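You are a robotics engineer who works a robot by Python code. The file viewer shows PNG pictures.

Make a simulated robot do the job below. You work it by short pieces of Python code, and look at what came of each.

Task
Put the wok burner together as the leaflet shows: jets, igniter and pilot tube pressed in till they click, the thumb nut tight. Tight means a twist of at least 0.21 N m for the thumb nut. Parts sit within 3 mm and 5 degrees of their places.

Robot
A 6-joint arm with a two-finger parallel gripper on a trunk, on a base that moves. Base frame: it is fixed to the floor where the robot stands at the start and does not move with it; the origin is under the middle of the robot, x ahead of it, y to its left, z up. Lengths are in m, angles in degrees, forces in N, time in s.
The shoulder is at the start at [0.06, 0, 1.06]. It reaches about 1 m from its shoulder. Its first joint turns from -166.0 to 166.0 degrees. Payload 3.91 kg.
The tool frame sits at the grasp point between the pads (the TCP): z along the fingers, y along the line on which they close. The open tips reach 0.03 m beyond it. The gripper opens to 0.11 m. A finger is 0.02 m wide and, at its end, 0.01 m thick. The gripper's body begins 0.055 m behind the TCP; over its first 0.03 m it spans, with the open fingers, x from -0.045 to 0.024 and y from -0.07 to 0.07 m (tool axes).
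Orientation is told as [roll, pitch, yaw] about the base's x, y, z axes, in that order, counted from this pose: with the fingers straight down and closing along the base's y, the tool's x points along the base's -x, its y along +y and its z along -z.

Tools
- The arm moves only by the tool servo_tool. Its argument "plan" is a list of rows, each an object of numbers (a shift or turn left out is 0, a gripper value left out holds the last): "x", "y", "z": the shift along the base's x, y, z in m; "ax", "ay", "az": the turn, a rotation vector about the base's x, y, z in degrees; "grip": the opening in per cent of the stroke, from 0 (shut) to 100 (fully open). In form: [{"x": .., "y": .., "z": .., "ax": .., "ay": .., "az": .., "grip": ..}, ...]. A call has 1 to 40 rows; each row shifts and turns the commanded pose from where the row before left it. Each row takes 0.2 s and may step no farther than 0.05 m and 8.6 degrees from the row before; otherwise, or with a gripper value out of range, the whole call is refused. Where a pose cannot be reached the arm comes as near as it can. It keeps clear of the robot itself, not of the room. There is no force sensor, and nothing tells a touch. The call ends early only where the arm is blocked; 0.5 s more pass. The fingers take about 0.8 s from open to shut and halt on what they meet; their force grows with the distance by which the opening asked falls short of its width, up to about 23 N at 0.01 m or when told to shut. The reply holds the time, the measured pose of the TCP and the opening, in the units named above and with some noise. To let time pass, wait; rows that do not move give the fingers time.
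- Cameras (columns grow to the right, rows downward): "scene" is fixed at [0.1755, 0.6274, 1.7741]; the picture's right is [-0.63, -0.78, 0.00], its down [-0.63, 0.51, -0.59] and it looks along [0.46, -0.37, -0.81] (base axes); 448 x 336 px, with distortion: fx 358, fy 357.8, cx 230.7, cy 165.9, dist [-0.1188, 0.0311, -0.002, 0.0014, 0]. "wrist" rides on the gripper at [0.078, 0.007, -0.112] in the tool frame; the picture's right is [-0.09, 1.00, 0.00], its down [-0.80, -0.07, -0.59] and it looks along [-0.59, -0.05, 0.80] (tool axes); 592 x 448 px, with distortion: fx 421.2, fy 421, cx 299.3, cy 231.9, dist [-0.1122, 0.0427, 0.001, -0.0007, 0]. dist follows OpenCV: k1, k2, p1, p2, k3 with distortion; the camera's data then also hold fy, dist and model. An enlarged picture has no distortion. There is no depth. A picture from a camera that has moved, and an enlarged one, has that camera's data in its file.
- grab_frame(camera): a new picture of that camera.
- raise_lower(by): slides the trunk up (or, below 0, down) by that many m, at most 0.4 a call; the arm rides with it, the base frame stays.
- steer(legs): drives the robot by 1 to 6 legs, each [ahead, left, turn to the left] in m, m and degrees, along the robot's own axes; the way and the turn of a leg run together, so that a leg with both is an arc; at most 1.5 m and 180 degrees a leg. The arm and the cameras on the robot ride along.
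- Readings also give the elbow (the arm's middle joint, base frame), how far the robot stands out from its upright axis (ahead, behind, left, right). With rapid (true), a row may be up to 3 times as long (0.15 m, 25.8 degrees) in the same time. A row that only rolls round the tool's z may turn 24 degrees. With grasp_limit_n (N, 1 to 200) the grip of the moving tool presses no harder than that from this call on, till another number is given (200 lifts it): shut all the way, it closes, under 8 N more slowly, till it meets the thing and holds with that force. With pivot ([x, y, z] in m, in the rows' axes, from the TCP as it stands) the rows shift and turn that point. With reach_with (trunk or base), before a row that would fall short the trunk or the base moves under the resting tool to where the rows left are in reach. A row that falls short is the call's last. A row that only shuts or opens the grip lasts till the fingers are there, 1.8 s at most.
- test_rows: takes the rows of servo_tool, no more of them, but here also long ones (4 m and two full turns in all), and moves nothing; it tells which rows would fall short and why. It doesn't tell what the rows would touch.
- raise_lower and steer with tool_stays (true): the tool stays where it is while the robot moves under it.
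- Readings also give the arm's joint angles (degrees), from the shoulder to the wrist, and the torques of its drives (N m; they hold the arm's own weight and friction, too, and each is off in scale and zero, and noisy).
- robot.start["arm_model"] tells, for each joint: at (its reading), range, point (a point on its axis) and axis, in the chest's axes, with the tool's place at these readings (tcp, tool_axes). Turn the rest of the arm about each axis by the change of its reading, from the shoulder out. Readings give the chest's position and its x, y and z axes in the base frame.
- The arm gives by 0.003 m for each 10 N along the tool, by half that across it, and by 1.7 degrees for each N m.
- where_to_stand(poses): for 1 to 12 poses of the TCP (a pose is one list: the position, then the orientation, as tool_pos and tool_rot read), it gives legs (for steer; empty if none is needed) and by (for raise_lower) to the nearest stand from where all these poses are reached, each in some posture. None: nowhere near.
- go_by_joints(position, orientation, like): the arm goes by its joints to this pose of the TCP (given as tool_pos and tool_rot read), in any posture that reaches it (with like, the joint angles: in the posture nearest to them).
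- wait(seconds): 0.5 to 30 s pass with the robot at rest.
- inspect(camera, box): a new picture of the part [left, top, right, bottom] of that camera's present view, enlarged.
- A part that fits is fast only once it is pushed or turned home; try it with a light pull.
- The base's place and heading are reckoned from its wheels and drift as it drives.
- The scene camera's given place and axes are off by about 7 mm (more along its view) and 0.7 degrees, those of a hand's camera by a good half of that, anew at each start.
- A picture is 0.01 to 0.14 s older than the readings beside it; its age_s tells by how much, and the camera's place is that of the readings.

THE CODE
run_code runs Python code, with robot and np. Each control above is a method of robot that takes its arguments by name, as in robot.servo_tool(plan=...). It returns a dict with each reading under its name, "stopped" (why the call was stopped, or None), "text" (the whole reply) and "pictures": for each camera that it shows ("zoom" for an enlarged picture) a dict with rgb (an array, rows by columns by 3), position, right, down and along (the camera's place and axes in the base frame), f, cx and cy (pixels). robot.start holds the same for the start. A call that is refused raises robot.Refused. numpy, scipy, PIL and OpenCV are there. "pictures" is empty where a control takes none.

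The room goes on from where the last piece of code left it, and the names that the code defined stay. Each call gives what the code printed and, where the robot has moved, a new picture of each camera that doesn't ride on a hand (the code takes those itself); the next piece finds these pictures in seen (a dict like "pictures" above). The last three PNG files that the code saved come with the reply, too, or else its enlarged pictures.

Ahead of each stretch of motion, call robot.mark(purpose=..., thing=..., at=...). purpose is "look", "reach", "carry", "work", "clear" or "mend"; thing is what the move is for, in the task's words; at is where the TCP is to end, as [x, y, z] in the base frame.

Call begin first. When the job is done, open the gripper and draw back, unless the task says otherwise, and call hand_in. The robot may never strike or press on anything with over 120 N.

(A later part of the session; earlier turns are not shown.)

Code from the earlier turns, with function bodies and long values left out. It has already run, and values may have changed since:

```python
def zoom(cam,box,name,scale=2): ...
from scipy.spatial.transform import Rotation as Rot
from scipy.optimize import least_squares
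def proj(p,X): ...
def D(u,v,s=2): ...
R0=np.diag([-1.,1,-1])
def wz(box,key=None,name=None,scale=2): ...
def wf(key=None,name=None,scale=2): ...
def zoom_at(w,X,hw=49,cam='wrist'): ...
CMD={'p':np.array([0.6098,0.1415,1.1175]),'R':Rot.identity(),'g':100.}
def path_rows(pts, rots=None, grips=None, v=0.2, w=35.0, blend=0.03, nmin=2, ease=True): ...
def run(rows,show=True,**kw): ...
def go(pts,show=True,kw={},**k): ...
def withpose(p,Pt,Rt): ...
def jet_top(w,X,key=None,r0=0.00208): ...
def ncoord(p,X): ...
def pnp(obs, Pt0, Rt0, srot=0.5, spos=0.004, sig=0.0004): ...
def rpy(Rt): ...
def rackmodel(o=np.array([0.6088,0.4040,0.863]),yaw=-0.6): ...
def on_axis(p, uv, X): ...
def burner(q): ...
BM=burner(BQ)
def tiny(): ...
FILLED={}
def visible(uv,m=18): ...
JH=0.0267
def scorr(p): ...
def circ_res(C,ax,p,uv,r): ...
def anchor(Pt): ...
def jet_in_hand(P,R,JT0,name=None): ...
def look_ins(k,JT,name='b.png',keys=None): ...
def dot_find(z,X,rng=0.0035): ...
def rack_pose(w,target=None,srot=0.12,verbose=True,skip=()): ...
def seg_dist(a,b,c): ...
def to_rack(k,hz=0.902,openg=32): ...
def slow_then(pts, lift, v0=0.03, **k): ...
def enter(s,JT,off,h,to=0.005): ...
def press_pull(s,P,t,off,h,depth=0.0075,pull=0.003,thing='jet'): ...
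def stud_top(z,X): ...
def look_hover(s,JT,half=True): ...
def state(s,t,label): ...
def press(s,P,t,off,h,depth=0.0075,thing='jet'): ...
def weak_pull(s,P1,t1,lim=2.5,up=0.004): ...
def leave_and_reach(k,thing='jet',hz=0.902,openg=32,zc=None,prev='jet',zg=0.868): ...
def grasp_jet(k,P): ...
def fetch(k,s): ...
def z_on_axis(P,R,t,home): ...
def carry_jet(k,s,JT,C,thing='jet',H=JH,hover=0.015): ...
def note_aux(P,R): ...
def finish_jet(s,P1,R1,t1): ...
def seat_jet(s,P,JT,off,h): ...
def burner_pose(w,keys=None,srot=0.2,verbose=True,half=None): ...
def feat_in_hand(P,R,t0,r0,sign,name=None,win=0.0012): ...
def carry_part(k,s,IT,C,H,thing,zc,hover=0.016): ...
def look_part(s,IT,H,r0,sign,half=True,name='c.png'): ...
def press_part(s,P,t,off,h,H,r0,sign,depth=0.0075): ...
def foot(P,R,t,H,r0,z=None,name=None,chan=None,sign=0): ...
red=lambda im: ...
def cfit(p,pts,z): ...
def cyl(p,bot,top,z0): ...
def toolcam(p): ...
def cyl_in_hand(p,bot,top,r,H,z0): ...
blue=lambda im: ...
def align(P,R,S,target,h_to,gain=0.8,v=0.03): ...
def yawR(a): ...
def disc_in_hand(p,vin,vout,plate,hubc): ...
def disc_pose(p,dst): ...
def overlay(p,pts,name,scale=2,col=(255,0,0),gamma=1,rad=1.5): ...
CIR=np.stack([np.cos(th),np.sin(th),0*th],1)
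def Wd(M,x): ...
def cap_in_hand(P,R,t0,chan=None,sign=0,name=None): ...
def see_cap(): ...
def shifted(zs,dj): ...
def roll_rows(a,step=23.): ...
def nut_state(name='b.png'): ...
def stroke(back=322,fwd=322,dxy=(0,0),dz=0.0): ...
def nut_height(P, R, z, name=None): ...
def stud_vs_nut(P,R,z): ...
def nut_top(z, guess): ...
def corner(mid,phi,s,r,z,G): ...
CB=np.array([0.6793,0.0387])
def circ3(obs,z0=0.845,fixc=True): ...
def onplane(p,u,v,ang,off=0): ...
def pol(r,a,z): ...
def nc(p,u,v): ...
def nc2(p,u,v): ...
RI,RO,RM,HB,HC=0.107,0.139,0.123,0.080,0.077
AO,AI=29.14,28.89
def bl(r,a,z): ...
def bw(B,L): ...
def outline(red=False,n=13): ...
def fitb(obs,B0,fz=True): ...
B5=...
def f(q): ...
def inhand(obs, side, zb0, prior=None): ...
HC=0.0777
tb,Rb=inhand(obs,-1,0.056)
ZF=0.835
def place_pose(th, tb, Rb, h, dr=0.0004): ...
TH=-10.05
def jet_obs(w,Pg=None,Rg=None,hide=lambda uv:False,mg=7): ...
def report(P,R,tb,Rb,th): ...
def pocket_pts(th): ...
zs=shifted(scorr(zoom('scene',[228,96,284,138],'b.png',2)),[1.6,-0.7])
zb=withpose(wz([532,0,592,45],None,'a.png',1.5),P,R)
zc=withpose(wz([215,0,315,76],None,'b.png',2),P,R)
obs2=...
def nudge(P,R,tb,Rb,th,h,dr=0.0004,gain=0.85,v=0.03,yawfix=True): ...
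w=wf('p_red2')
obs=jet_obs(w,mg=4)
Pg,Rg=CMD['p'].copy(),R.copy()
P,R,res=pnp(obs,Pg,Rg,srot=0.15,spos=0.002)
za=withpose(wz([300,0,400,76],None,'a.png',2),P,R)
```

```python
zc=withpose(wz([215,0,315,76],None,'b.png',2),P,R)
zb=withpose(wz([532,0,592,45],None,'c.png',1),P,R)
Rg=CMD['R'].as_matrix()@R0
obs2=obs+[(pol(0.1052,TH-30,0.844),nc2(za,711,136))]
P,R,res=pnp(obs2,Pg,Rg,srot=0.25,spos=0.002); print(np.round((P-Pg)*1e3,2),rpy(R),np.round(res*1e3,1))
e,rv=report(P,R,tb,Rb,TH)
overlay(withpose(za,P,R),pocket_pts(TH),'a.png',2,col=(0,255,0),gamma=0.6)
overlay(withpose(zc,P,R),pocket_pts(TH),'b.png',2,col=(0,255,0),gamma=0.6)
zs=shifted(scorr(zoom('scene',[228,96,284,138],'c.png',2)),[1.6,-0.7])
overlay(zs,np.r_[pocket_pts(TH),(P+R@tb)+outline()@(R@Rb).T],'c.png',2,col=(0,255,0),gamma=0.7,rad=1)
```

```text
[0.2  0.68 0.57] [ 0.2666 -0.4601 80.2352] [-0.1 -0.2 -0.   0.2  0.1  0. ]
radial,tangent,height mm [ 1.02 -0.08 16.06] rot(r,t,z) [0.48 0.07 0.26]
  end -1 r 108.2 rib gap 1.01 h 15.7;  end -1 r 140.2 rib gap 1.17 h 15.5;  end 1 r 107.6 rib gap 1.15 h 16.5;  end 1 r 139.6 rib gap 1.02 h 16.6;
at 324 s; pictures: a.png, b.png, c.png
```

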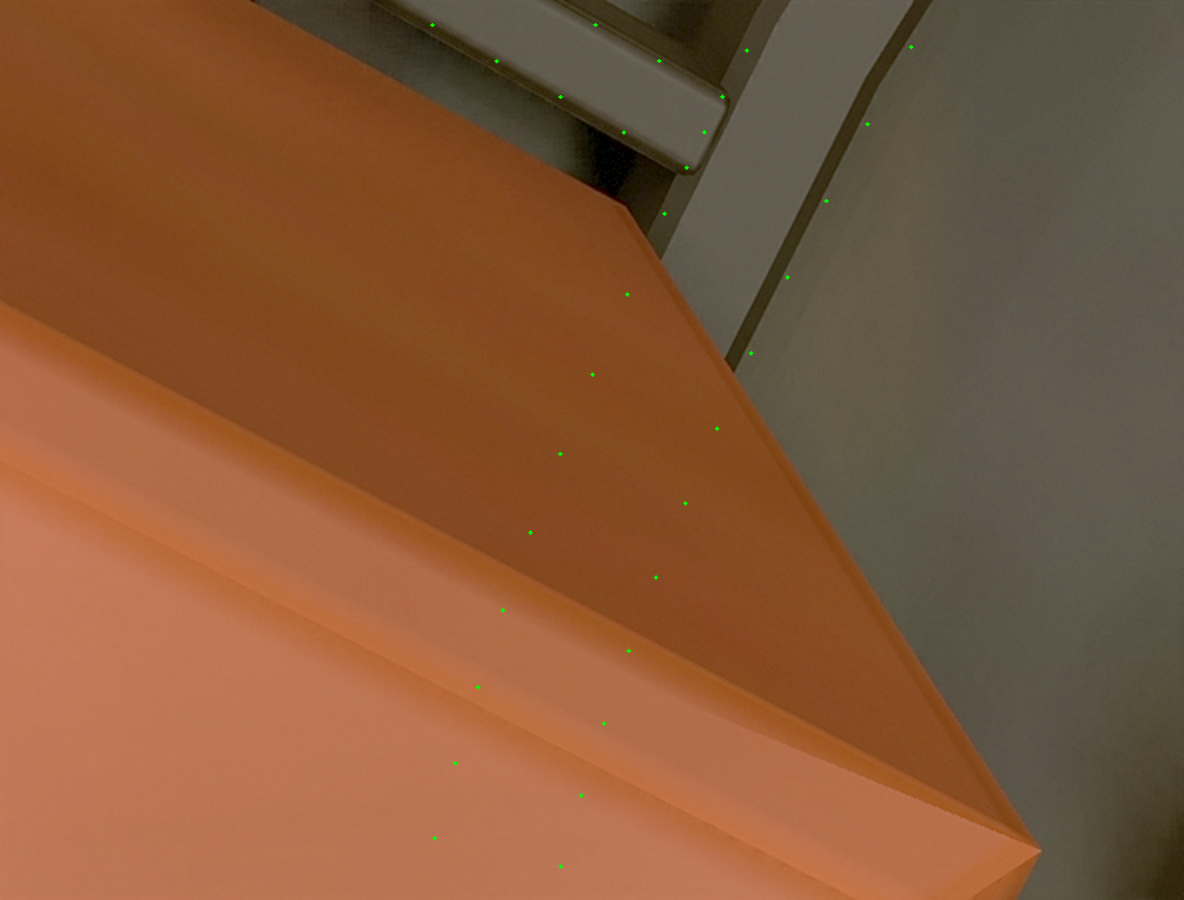

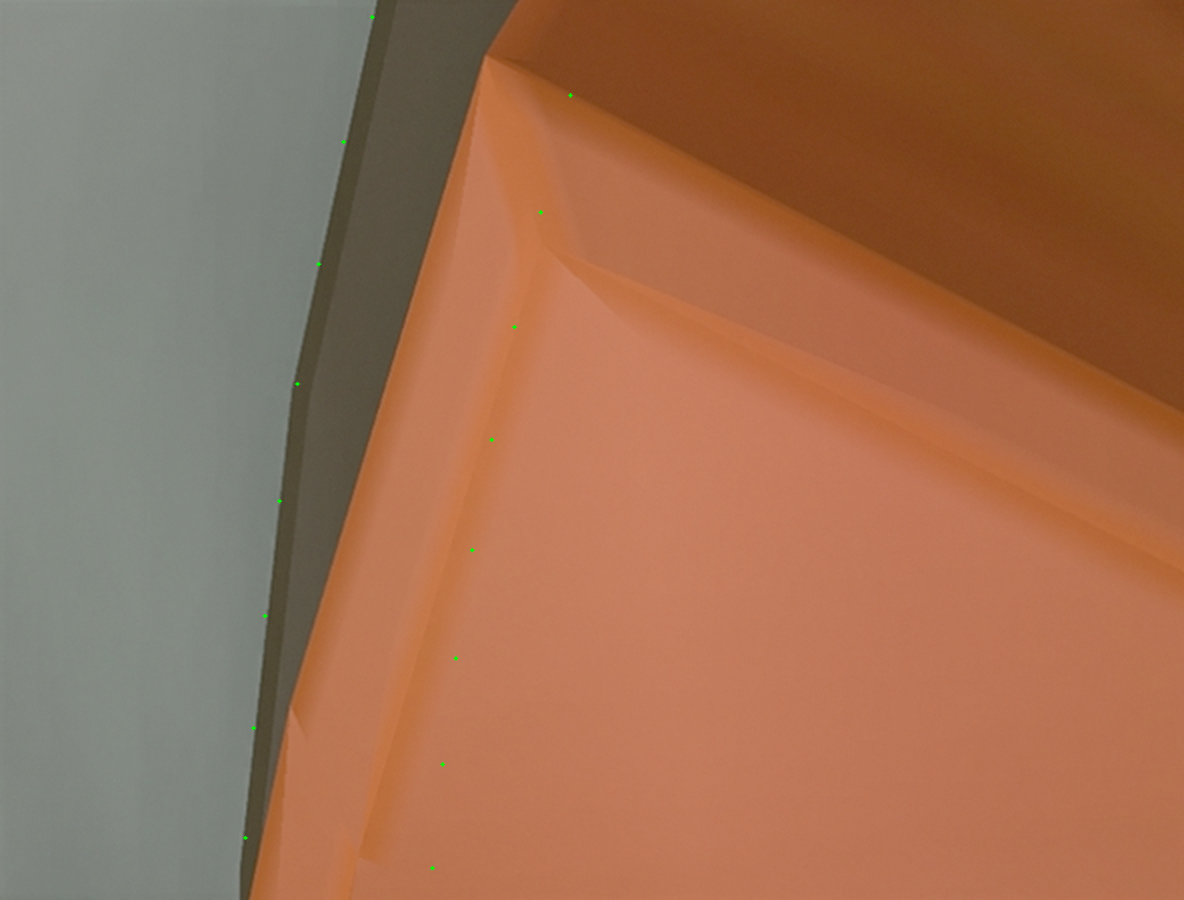

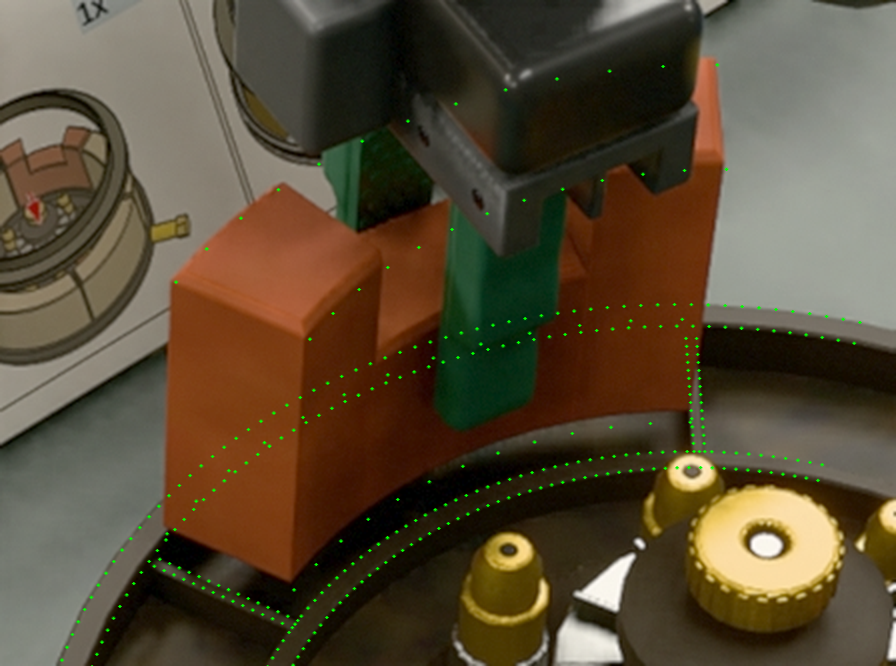

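```python
anchor(P); p=CMD['p'].copy(); n=np.array([np.cos(np.radians(TH)),np.sin(np.radians(TH)),0])
r=run(path_rows([p-0.0009*n+[0,0,-0.002],p-0.0009*n+[0,0,-0.0095]],rots=[yawR(-0.25)*CMD['R'],None],v=0.025,blend=0.001))
w=wf('p_red3'); obs=jet_obs(w,mg=4)
Pg,Rg=CMD['p'].copy(),yawR(-0.25).as_matrix()@R
P,R,res=pnp(obs,Pg,Rg,srot=0.15,spos=0.002); print(np.round((P-Pg)*1e3,2),rpy(R),np.round(res*1e3,1))
e,rv=report(P,R,tb,Rb,TH)
za=withpose(wz([300,0,400,76],None,'a.png',2),P,R)
overlay(za,np.r_[pocket_pts(TH),(P+R@tb)+outline()@(R@Rb).T],'a.png',2,col=(0,255,0),gamma=0.6)
zs=shifted(scorr(zoom('scene',[228,96,284,138],'c.png',2)),[1.6,-0.7])
overlay(zs,np.r_[pocket_pts(TH),(P+R@tb)+outline()@(R@Rb).T],'c.png',2,col=(0,255,0),gamma=0.6,rad=1)
```

```text
t 325.4 cmd [0.7999 0.0163 0.8966] dev mm [0.4 4.9 1.9] rot [0.0, -0.1, 80.4] open 0.0335 tq [0.64, -31.73, 0.68, -10.14, -1.1, -0.06, -0.11] chest z 1.0592 stop None
[('f', [0.9, -1.0]), ('g', [1.0, -1.6])]
[-0.66  0.54  0.51] [ 0.271  -0.5118 80.1377] [-0.1 -0.   0.2  0. ]
radial,tangent,height mm [-0.63  0.39  7.07] rot(r,t,z) [0.54 0.07 0.16]
  end -1 r 106.4 rib gap 0.59 h 6.6;  end -1 r 138.4 rib gap 0.70 h 6.4;  end 1 r 106.5 rib gap -0.08 h 7.6;  end 1 r 138.5 rib gap -0.15 h 7.7;
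at 325 s; pictures: scene, a.png, c.png
```

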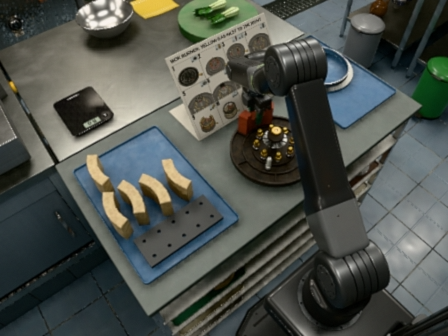

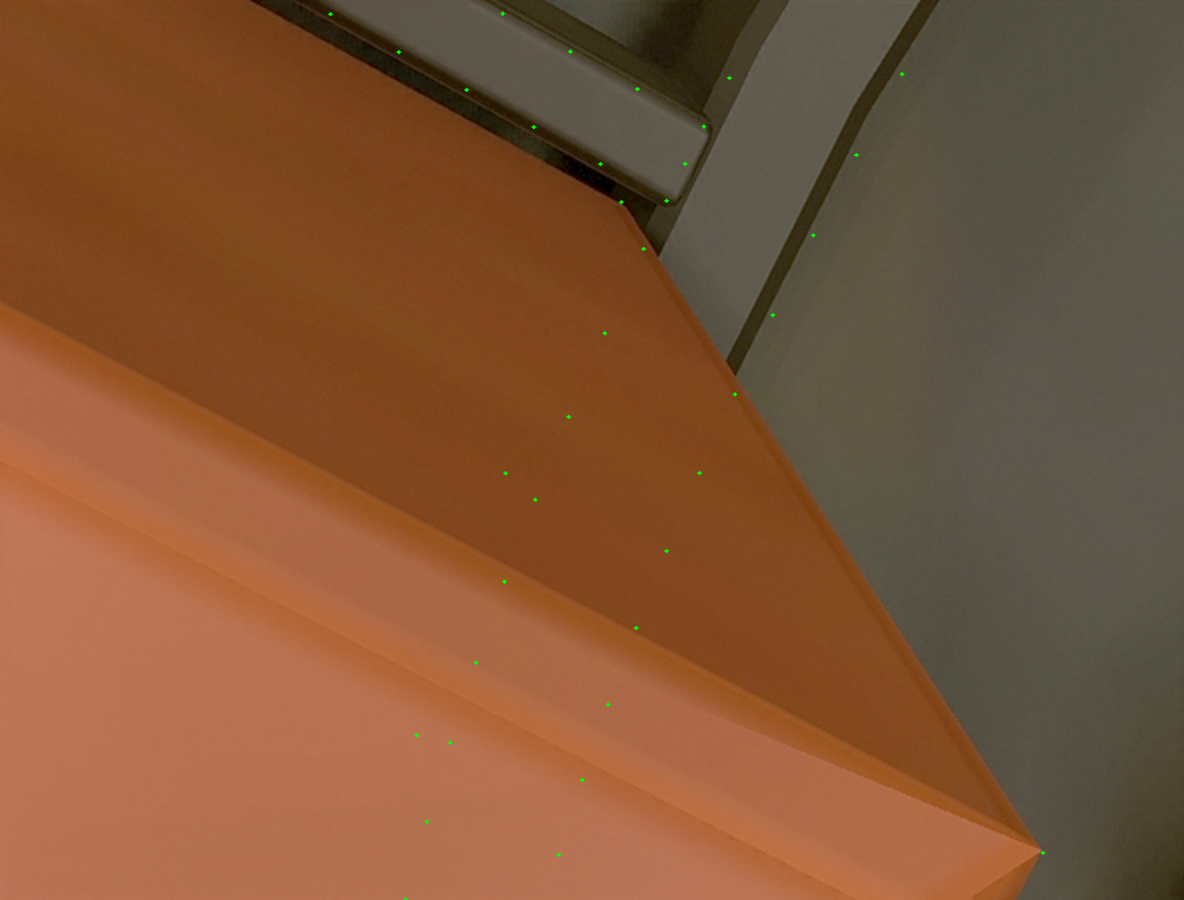

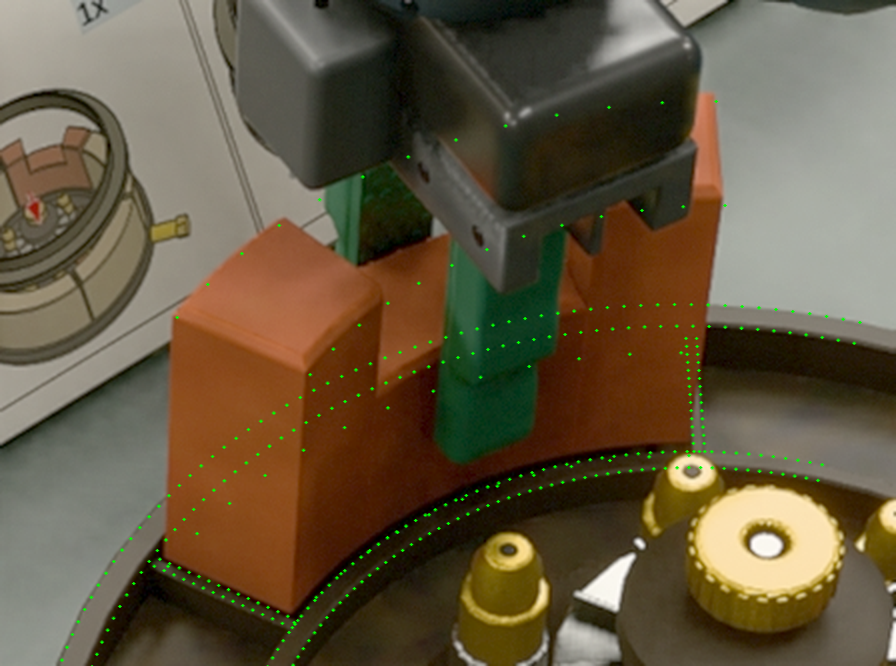

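```python
anchor(P); p=CMD['p'].copy(); tt=np.array([-n[1],n[0],0]); d=0.0006*n-0.0003*tt
r=run(path_rows([p+d+[0,0,-0.0005],p+d+[0,0,-0.009]],v=0.018,blend=0.0005))
w=wf('p_red4'); obs=jet_obs(w,mg=4)
Pg,Rg=CMD['p'].copy(),R
P,R,res=pnp(obs,Pg,Rg,srot=0.15,spos=0.002); print(np.round((P-Pg)*1e3,2),rpy(R),np.round(res*1e3,1))
e,rv=report(P,R,tb,Rb,TH)
za=withpose(wz([300,0,400,76],None,'a.png',2),P,R)
overlay(za,np.r_[pocket_pts(TH),(P+R@tb)+outline()@(R@Rb).T],'a.png',2,col=(0,255,0),gamma=0.6)
zs=shifted(scorr(zoom('scene',[228,96,284,138],'c.png',2)),[1.6,-0.7])
overlay(zs,np.r_[pocket_pts(TH),bw([*pol(RM,TH,0)[:2],TH,ZF],outline())],'c.png',2,col=(0,255,0),gamma=0.6,rad=1)
```

```text
t 326.7 cmd [0.7998 0.0165 0.8881] dev mm [0.9 5.2 1.1] rot [-0.1, 0.0, 80.4] open 0.0335 tq [-0.08, -30.04, 0.76, -10.02, -1.01, 0.03, -0.08] chest z 1.0593 stop None
[('f', [-0.2, -0.7]), ('g', [-0.1, -1.3])]
[0.34 0.41 0.35] [ 0.2732 -0.5351 80.1799] [-0.  -0.   0.1  0. ]
radial,tangent,height mm [ 0.23  0.57 -1.58] rot(r,t,z) [0.56 0.08 0.21]
  end -1 r 107.1 rib gap 1.19 h -2.0;  end -1 r 139.1 rib gap 1.32 h -2.2;  end 1 r 107.3 rib gap 0.19 h -1.0;  end 1 r 139.3 rib gap 0.09 h -0.9;
at 327 s; pictures: scene, a.png, c.png
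```

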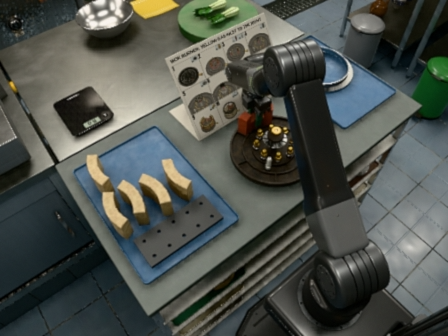

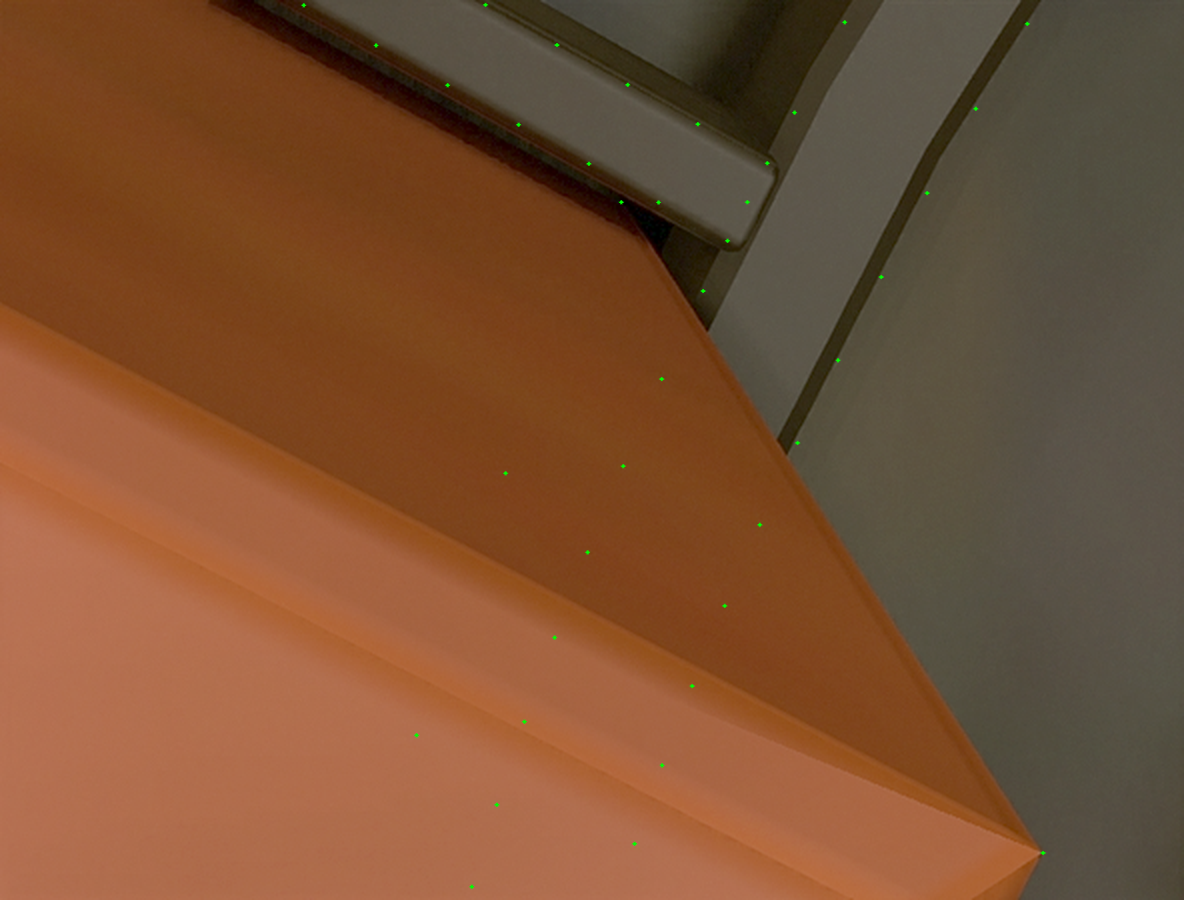

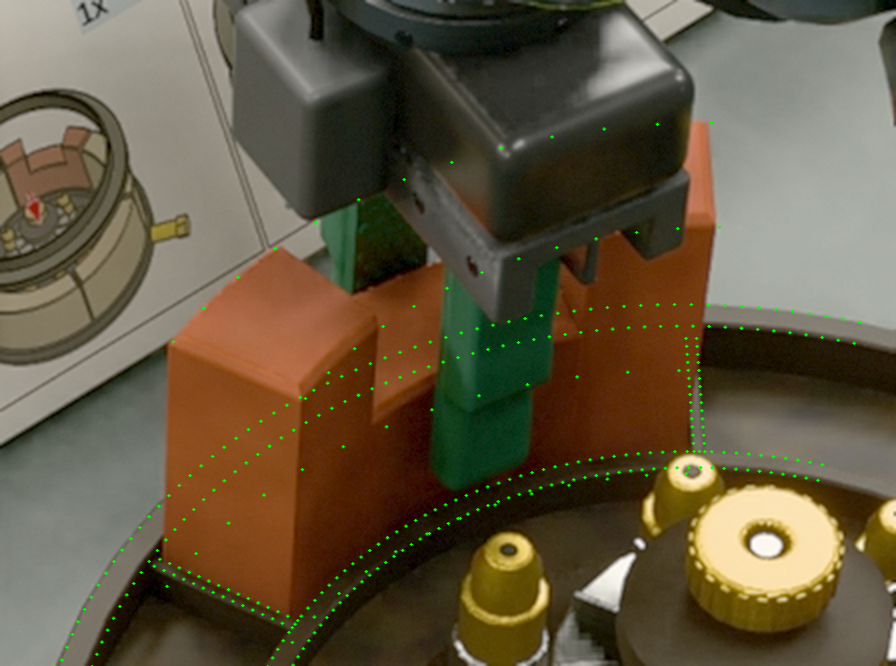

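```python
anchor(P)
r=run([{'z':-0.0012}])
robot.mark(purpose='clear',thing='red brick',at=[0.80,0.017,0.97])
r=run([{'grip':44}])
robot.mark(purpose='reach',thing='beige brick',at=[0.7636,0.377,0.908])
TOFF=np.array([0.0,-0.0018,-0.0005])
p=CMD['p'].copy(); H=np.r_[B5[:2],0.945]+TOFF
rows=path_rows([[p[0],p[1],0.985],[0.78,0.2,0.99],[H[0],H[1],0.98],H],rots=[None,yawR(38),yawR(B5[2]-90),None],v=0.22,w=40,blend=[0.025,0.06,0.025])
print(len(rows)); r=run(rows)
w=wf('h_b5','a.png',2)
zs=shifted(scorr(zoom('scene',[228,96,284,138],'c.png',2)),[1.6,-0.7])
overlay(zs,np.r_[pocket_pts(TH),bw([*pol(RM,TH,0)[:2],TH,ZF],outline())],'c.png',2,col=(0,255,0),gamma=0.6,rad=1)
```

```text
t 327.0 cmd [0.8001 0.0169 0.8873] dev mm [0.7 4.9 1.8] rot [0.2, 0.2, 80.4] open 0.0335 tq [1.39, -28.62, 0.71, -9.12, -0.72, -0.11, -0.3] chest z 1.0593 stop None
t 327.8 cmd [0.8001 0.0169 0.8873] dev mm [2.1 4.7 1.2] rot [0.2, 0.1, 80.4] open 0.0481 tq [0.97, -28.84, 0.7, -8.1, -0.81, -0.06, -0.17] chest z 1.0593 stop None
15
t 331.8 cmd [0.7636 0.3752 0.9445] dev mm [1.5 3.2 0.7] rot [-0.4, 0.0, -0.6] open 0.0481 tq [0.88, -23.63, 0.68, -8.0, -0.76, -0.06, -0.19] chest z 1.0599 stop None
at 332 s; pictures: scene, a.png, c.png
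```

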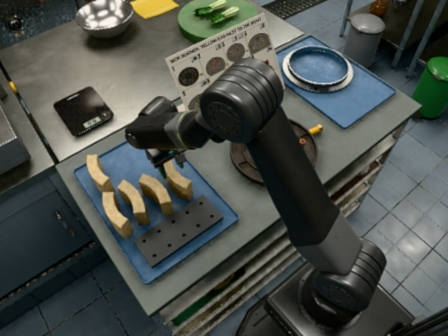

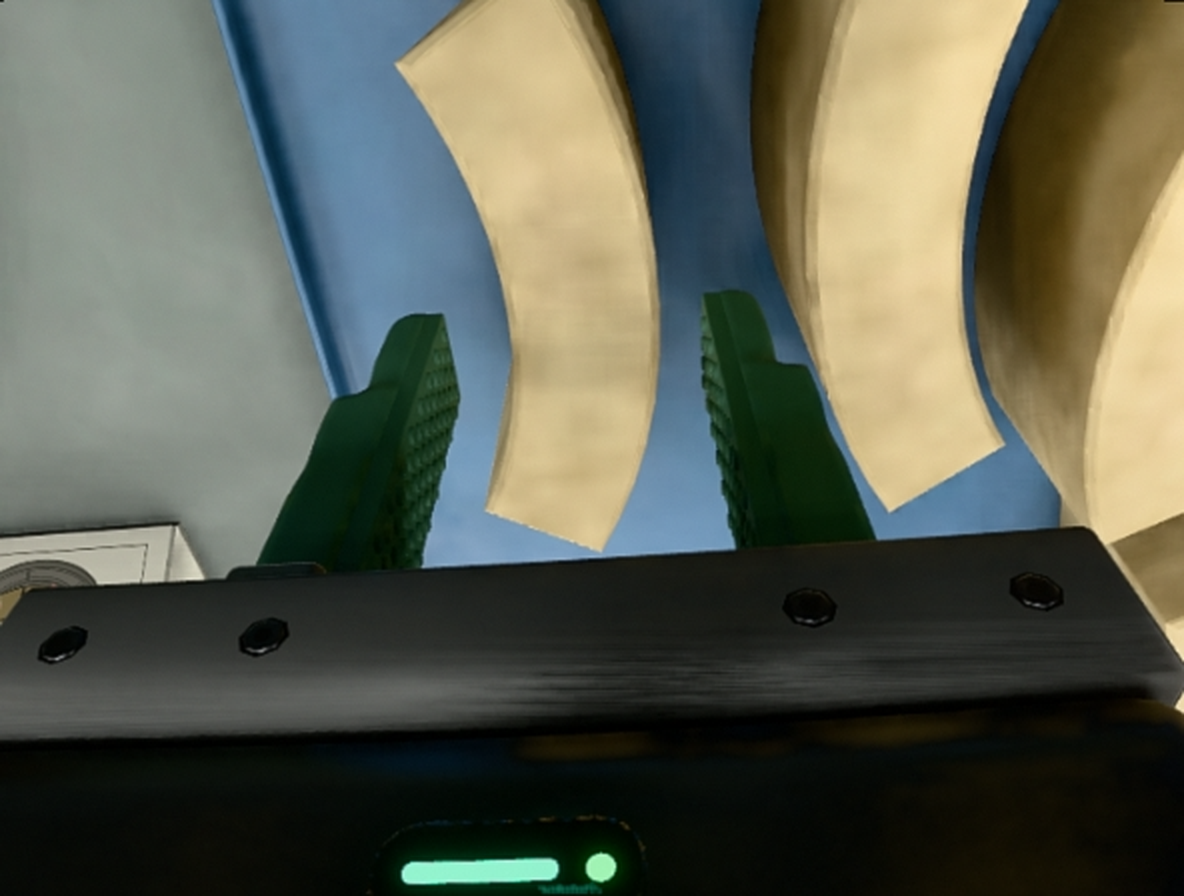

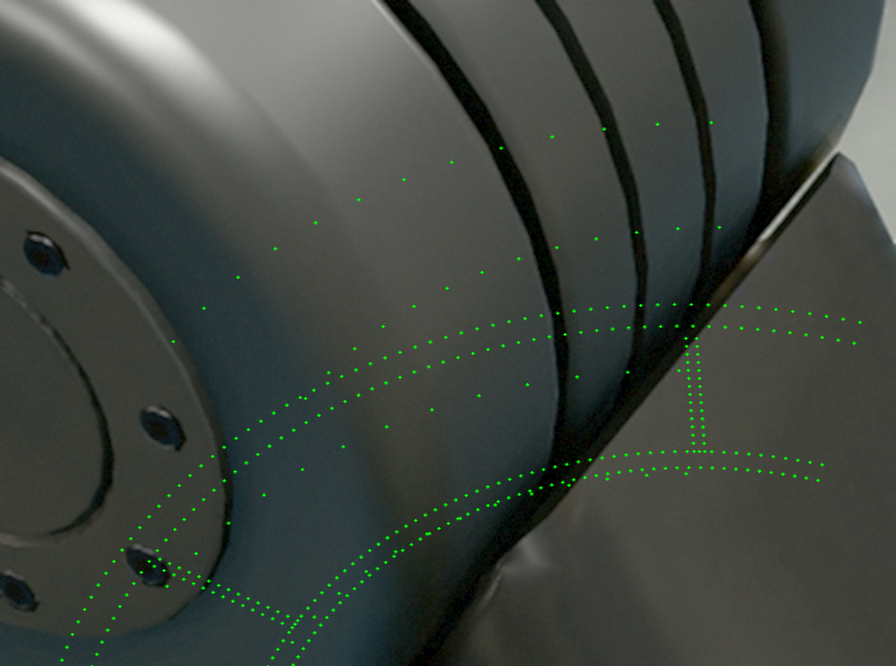

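```python
def hoverfit(w,side,ni,fi,fo,B0):
    p=withpose(w,CMD['p'].copy(),CMD['R'].as_matrix()@R0)
    obs=[(p,*ni,bl(RI,side*AI,HC)),(p,*fi,bl(RI,-side*AI,HC)),(p,*fo,bl(RO,-side*AO,HC))]
    B,e=fitb(obs,B0,fz=False); print('brick',B,e,'vs hand mm',np.round((B[:2]-CMD['p'][:2])*1e3,1)); return B
B,=[hoverfit(w,1,(395,65),(485,511),(601,552),B5)]
def grab(B,side,th,gz=0.085):
    yw=B[2]-side*90; zt=np.clip(B[3],0.8215,0.8245)+gz
    go([[B[0],B[1],CMD['p'][2]-0.012],[B[0],B[1],zt]],rots=[yawR(yw),None],v=0.09,blend=0.008)
    run([{'grip':0}])
    robot.mark(purpose='carry',thing='beige brick',at=[*pol(RM,th,ZF+gz)])
    return go([CMD['p']+[0,0,0.018]],v=0.035)
assert np.linalg.norm(B[:2]-CMD['p'][:2])<0.004
TH=49.95
r=grab(B,1,TH)
w=wf('g_b5','a.png',2)
za=wz([165,0,335,128],None,'b.png',2); zb=wz([220,110,370,224],None,'c.png',2)
```

```text
brick [ 0.7632  0.3763 89.2471  0.8222] [ 0.   0.1 -0.7 -0.5  0.6  0.3 -0. ] vs hand mm [-0.4  1.1]
t 333.1 cmd [0.7632 0.3763 0.9072] dev mm [1.3 4.1 0.3] rot [-0.4, 0.0, -0.6] open 0.0481 tq [0.44, -24.65, 0.75, -7.43, -0.77, -0.06, -0.06] chest z 1.0599 stop None
t 334.3 cmd [0.7632 0.3763 0.9072] dev mm [0.4 3.8 3.1] rot [-0.3, 0.1, -0.6] open 0.033 tq [-0.37, -23.29, 0.74, -5.53, -0.53, 0.16, -0.05] chest z 1.0599 stop None
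t 335.6 cmd [0.7632 0.3763 0.9252] dev mm [0.8 4.  0. ] rot [-0.4, 0.1, -0.6] open 0.033 tq [1.04, -27.61, 0.73, -9.32, -1.05, 0.04, -0.16] chest z 1.0598 stop None
at 336 s; pictures: scene, a.png, b.png, c.png
```

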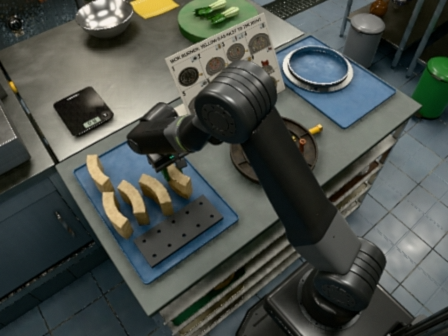

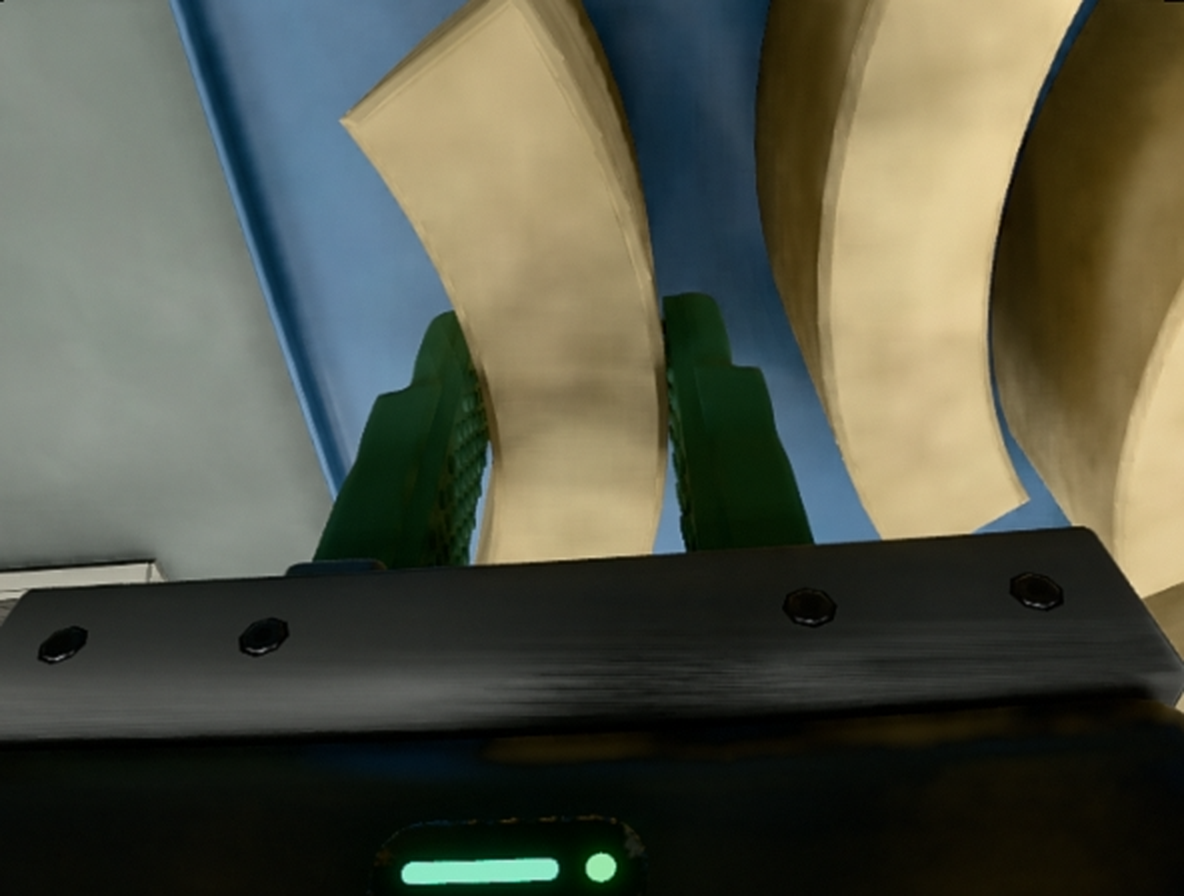

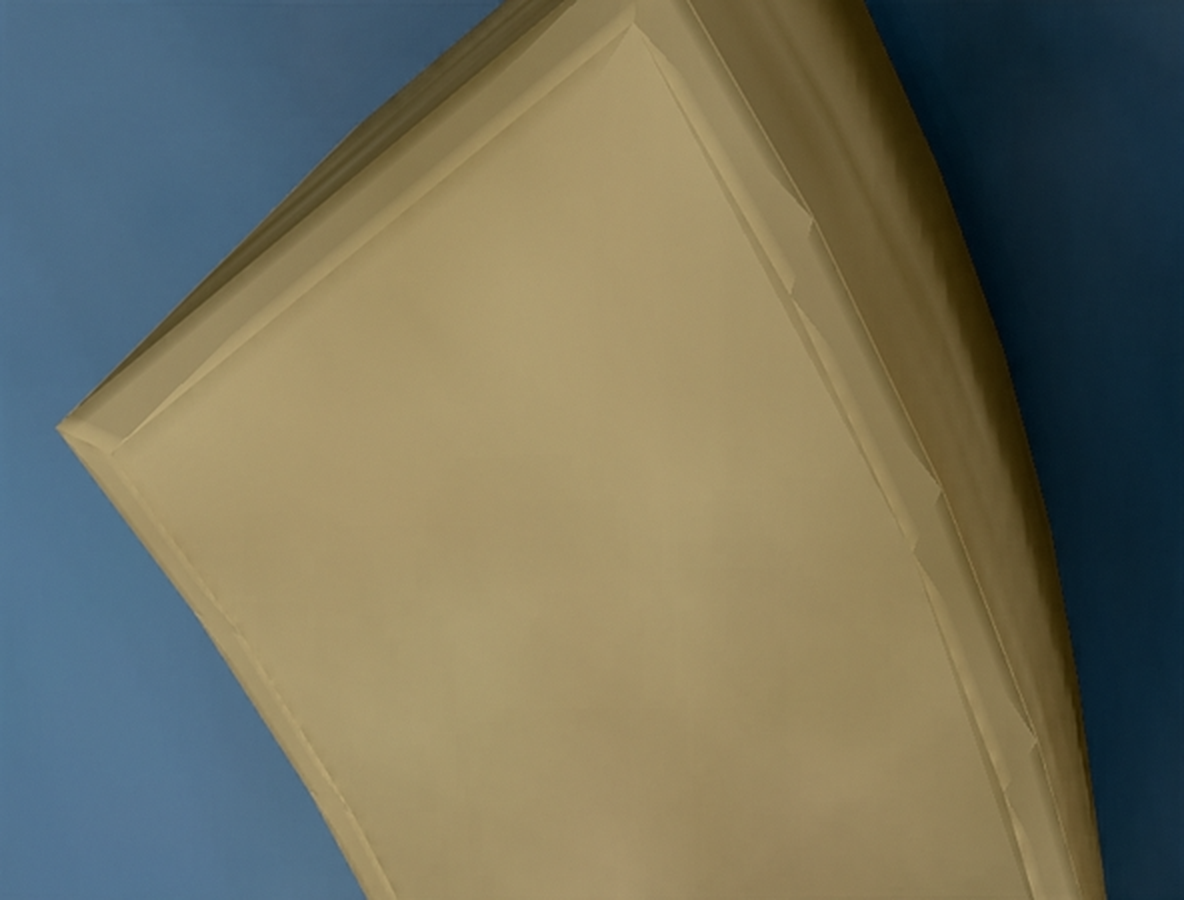

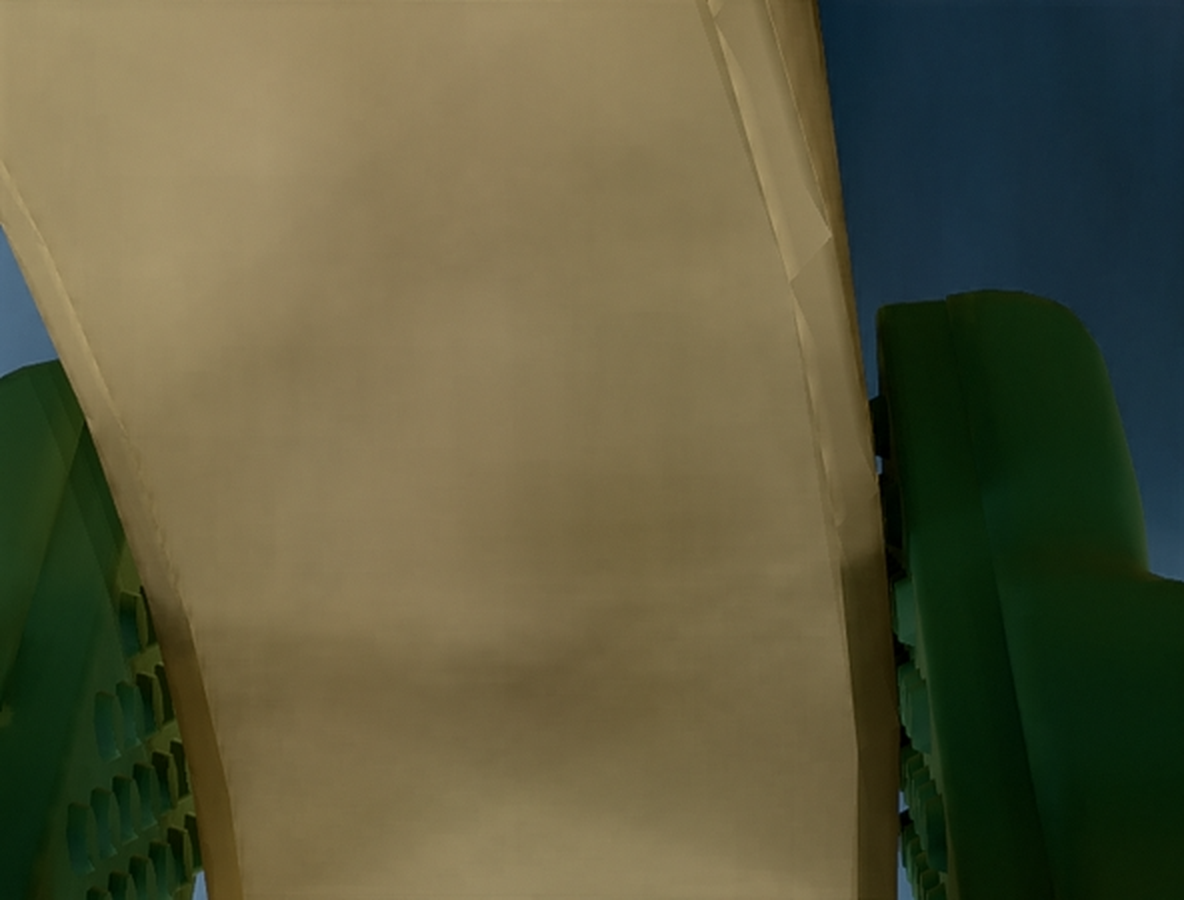

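```python
def arc(r,z): A=AO if r==RO else AI; return np.array([bl(r,a,z) for a in np.linspace(-A,A,13)])
def pdist(uv,q):
    a,b=uv[:-1],uv[1:]; d=b-a; t=np.clip(((q-a)*d).sum(1)/(d*d).sum(1),0,1); e=q-(a+t[:,None]*d); i=np.argmin((e*e).sum(1))
    return (e[i,0]*d[i,1]-e[i,1]*d[i,0])/np.linalg.norm(d[i])
def inhand(obs,side,zb0,prior=0.3):
    Rn=R0.T@Rot.from_euler('z',side*90,degrees=True).as_matrix()
    def f(q):
        Rb=Rot.from_rotvec(q[3:]).as_matrix()@Rn; out=[]
        for p,u,v,L in obs:
            L=np.array(L)
            if L.ndim==1: out+=list((proj(p,q[:3]+Rb@L)[0]-D(u,v))/p['f']*1e3)
            else: out.append(pdist(proj(p,q[:3]+L@Rb.T),np.array(D(u,v)))/p['f']*1e3)
        return np.r_[out,np.degrees(q[3:])*prior]
    s=least_squares(f,[0,0,zb0,0,0,0],x_scale=1e-3,loss='soft_l1'); q=s.x
    print('in hand mm',np.round(q[:3]*1e3,2),'rot',np.round(np.degrees(q[3:]),2),'res',np.round(s.fun[:-3],1))
    return q[:3],Rot.from_rotvec(q[3:]).as_matrix()@Rn
TA,TB=toolcam(za),toolcam(zb)
obs=[(TA,55,429,bl(RI,AI,HC)),(TA,812,220,bl(RO,AO*5/6,HC)),(TA,940,491,bl(RO,AO*4/6,HC)),(TA,1036,741,bl(RO,AO*3/6,HC)),(TB,831,235,bl(RO,AO*2/6,HC)),
 (TA,940,170,arc(RO,0)),(TA,1052,535,arc(RO,0)),(TA,366,899,arc(RI,HC)),(TB,208,899,arc(RI,HC)),(TB,896,899,arc(RO,HC)),
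 (TA,200,285,[bl(RI,AI,0),bl(RI,AI,HC)]),(TA,503,0,[bl(RI,AI,0),bl(RO,AO,0)])]
tb,Rb=inhand(obs,1,0.085)
def edges():
    L=[]
    for z in (0,HC):
        for r_ in (RI,RO):
            A=arc(r_,z); L+=[A[i]+(A[i+1]-A[i])*t for i in range(12) for t in (0,.25,.5,.75)]
        for s in (-1,1): L+=list(np.linspace(bl(RI,s*AI,z),bl(RO,s*AO,z),12))
    for s in (-1,1):
        L+=list(np.linspace(bl(RI,s*AI,0),bl(RI,s*AI,HC),10))+list(np.linspace(bl(RO,s*AO,0),bl(RO,s*AO,HC),10))
    return np.array(L)
overlay(TA,tb+edges()@Rb.T,'a.png',2,col=(255,0,0))
```

```text
in hand mm [-0.01  0.43 86.05] rot [0.07 0.27 0.04] res [-0.1  0.7  0.2  0.4  0.4 -0.4  0.  -0.1 -0.1 -0.9  0.3 -0.1 -0.2 -0.7  0.1  0.3  0.2]
at 336 s; pictures: a.png
```

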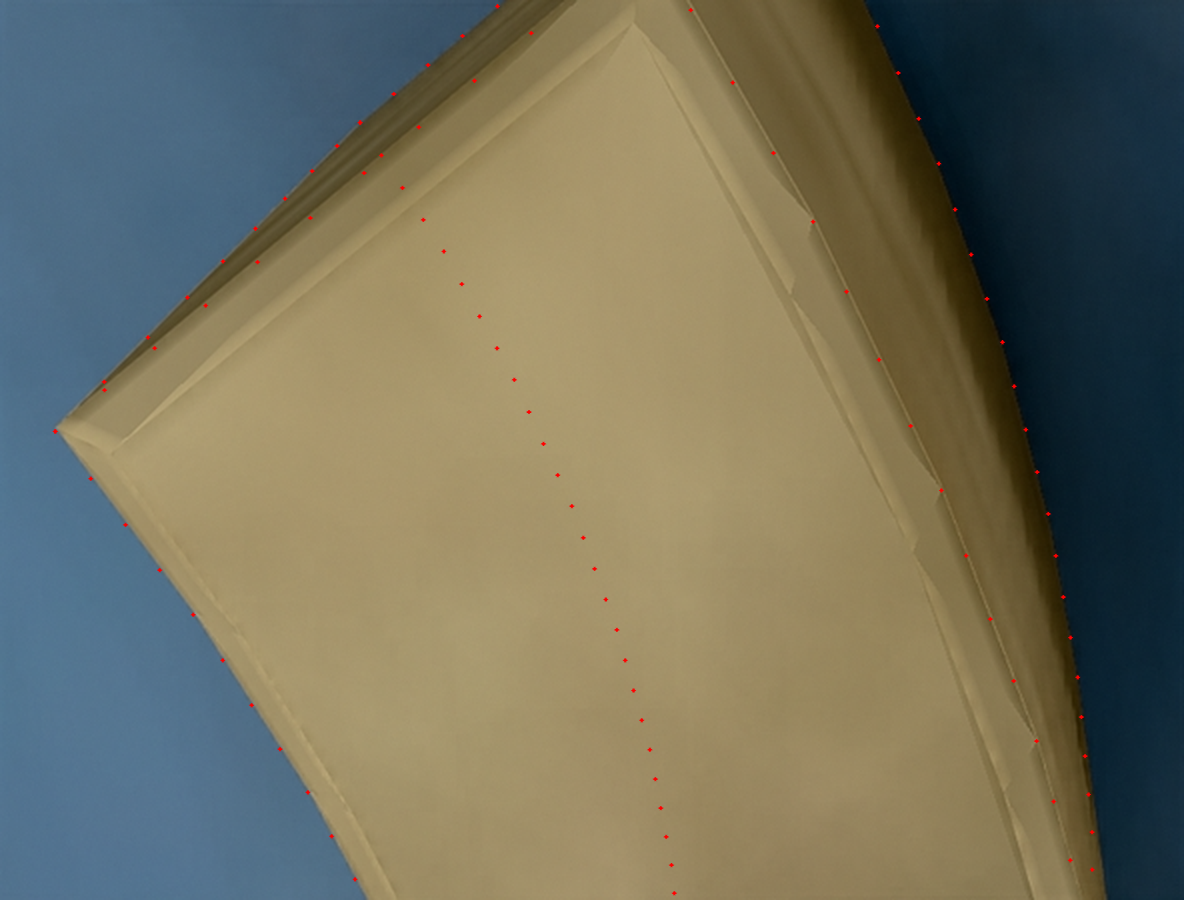

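```python
def nt(th): a=np.radians(th); return np.array([np.cos(a),np.sin(a),0]),np.array([-np.sin(a),np.cos(a),0])
Pp,Rp=place_pose(TH,tb,Rb,0.021,dr=0.003); n,tt=nt(TH); Pp=Pp+0.001*tt; yaw=rpy(Rp)[2]; print(Pp,rpy(Rp))
rows=path_rows([[0.764,0.345,0.962],Pp+0.03*n+0.005*tt+[0,0,0.018],Pp],rots=[None,yawR(yaw),None],v=0.17,w=35,blend=[0.03,0.03])
print(len(rows)); r=run(rows)
w=wf('p_b5','a.png',2)
obs=jet_obs(w,mg=4)
Pg,Rg=CMD['p'].copy(),CMD['R'].as_matrix()@R0
P,R,res=pnp(obs,Pg,Rg,srot=0.25,spos=0.002); print(np.round((P-Pg)*1e3,2),rpy(R),np.round(res*1e3,1))
e,rv=report(P,R,tb,Rb,TH)
za=withpose(wz([150,0,350,151],None),P,R)
overlay(za,np.r_[pocket_pts(TH)],'b.png',2,col=(0,255,0),gamma=0.6)
zs=shifted(scorr(zoom('scene',[222,100,298,157],'c.png',2)),[1.2,-0.5])
overlay(zs,np.r_[pocket_pts(TH),(P+R@tb)+outline()@(R@Rb).T,bw([*pol(RM,-10.05,0)[:2],-10.05,ZF],outline())],'c.png',2,col=(0,255,0),gamma=0.6,rad=1)
```

```text
[0.7589 0.1356 0.9421] [  0.0732  -0.2672 -40.0106]
10
t 338.6 cmd [0.7589 0.1356 0.9421] dev mm [-0.8  4.9  1.6] rot [-0.3, -0.1, -40.0] open 0.033 tq [0.65, -27.84, 0.7, -9.65, -1.17, -0.06, -0.09] chest z 1.0603 stop None
[('a', [1.2, -0.6]), ('e', [1.1, 0.4]), ('f', [1.0, 0.2]), ('g', [1.0, -0.2]), ('h', [1.1, -0.5])]
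[-1.27  1.07  0.39] [ -0.1175  -0.2369 -39.9757] [ 0.1 -0.   0.1  0.  -0.1  0.1  0.  -0.  -0.  -0.1]
radial,tangent,height mm [ 2.71  2.7  21.39] rot(r,t,z) [0.03 0.19 0.03]
  end -1 r 108.2 rib gap 4.27 h 21.5;  end -1 r 140.1 rib gap 4.30 h 21.4;  end 1 r 110.7 rib gap -0.41 h 21.5;  end 1 r 142.7 rib gap -0.42 h 21.4;
at 339 s; pictures: scene, a.png, b.png, c.png
```

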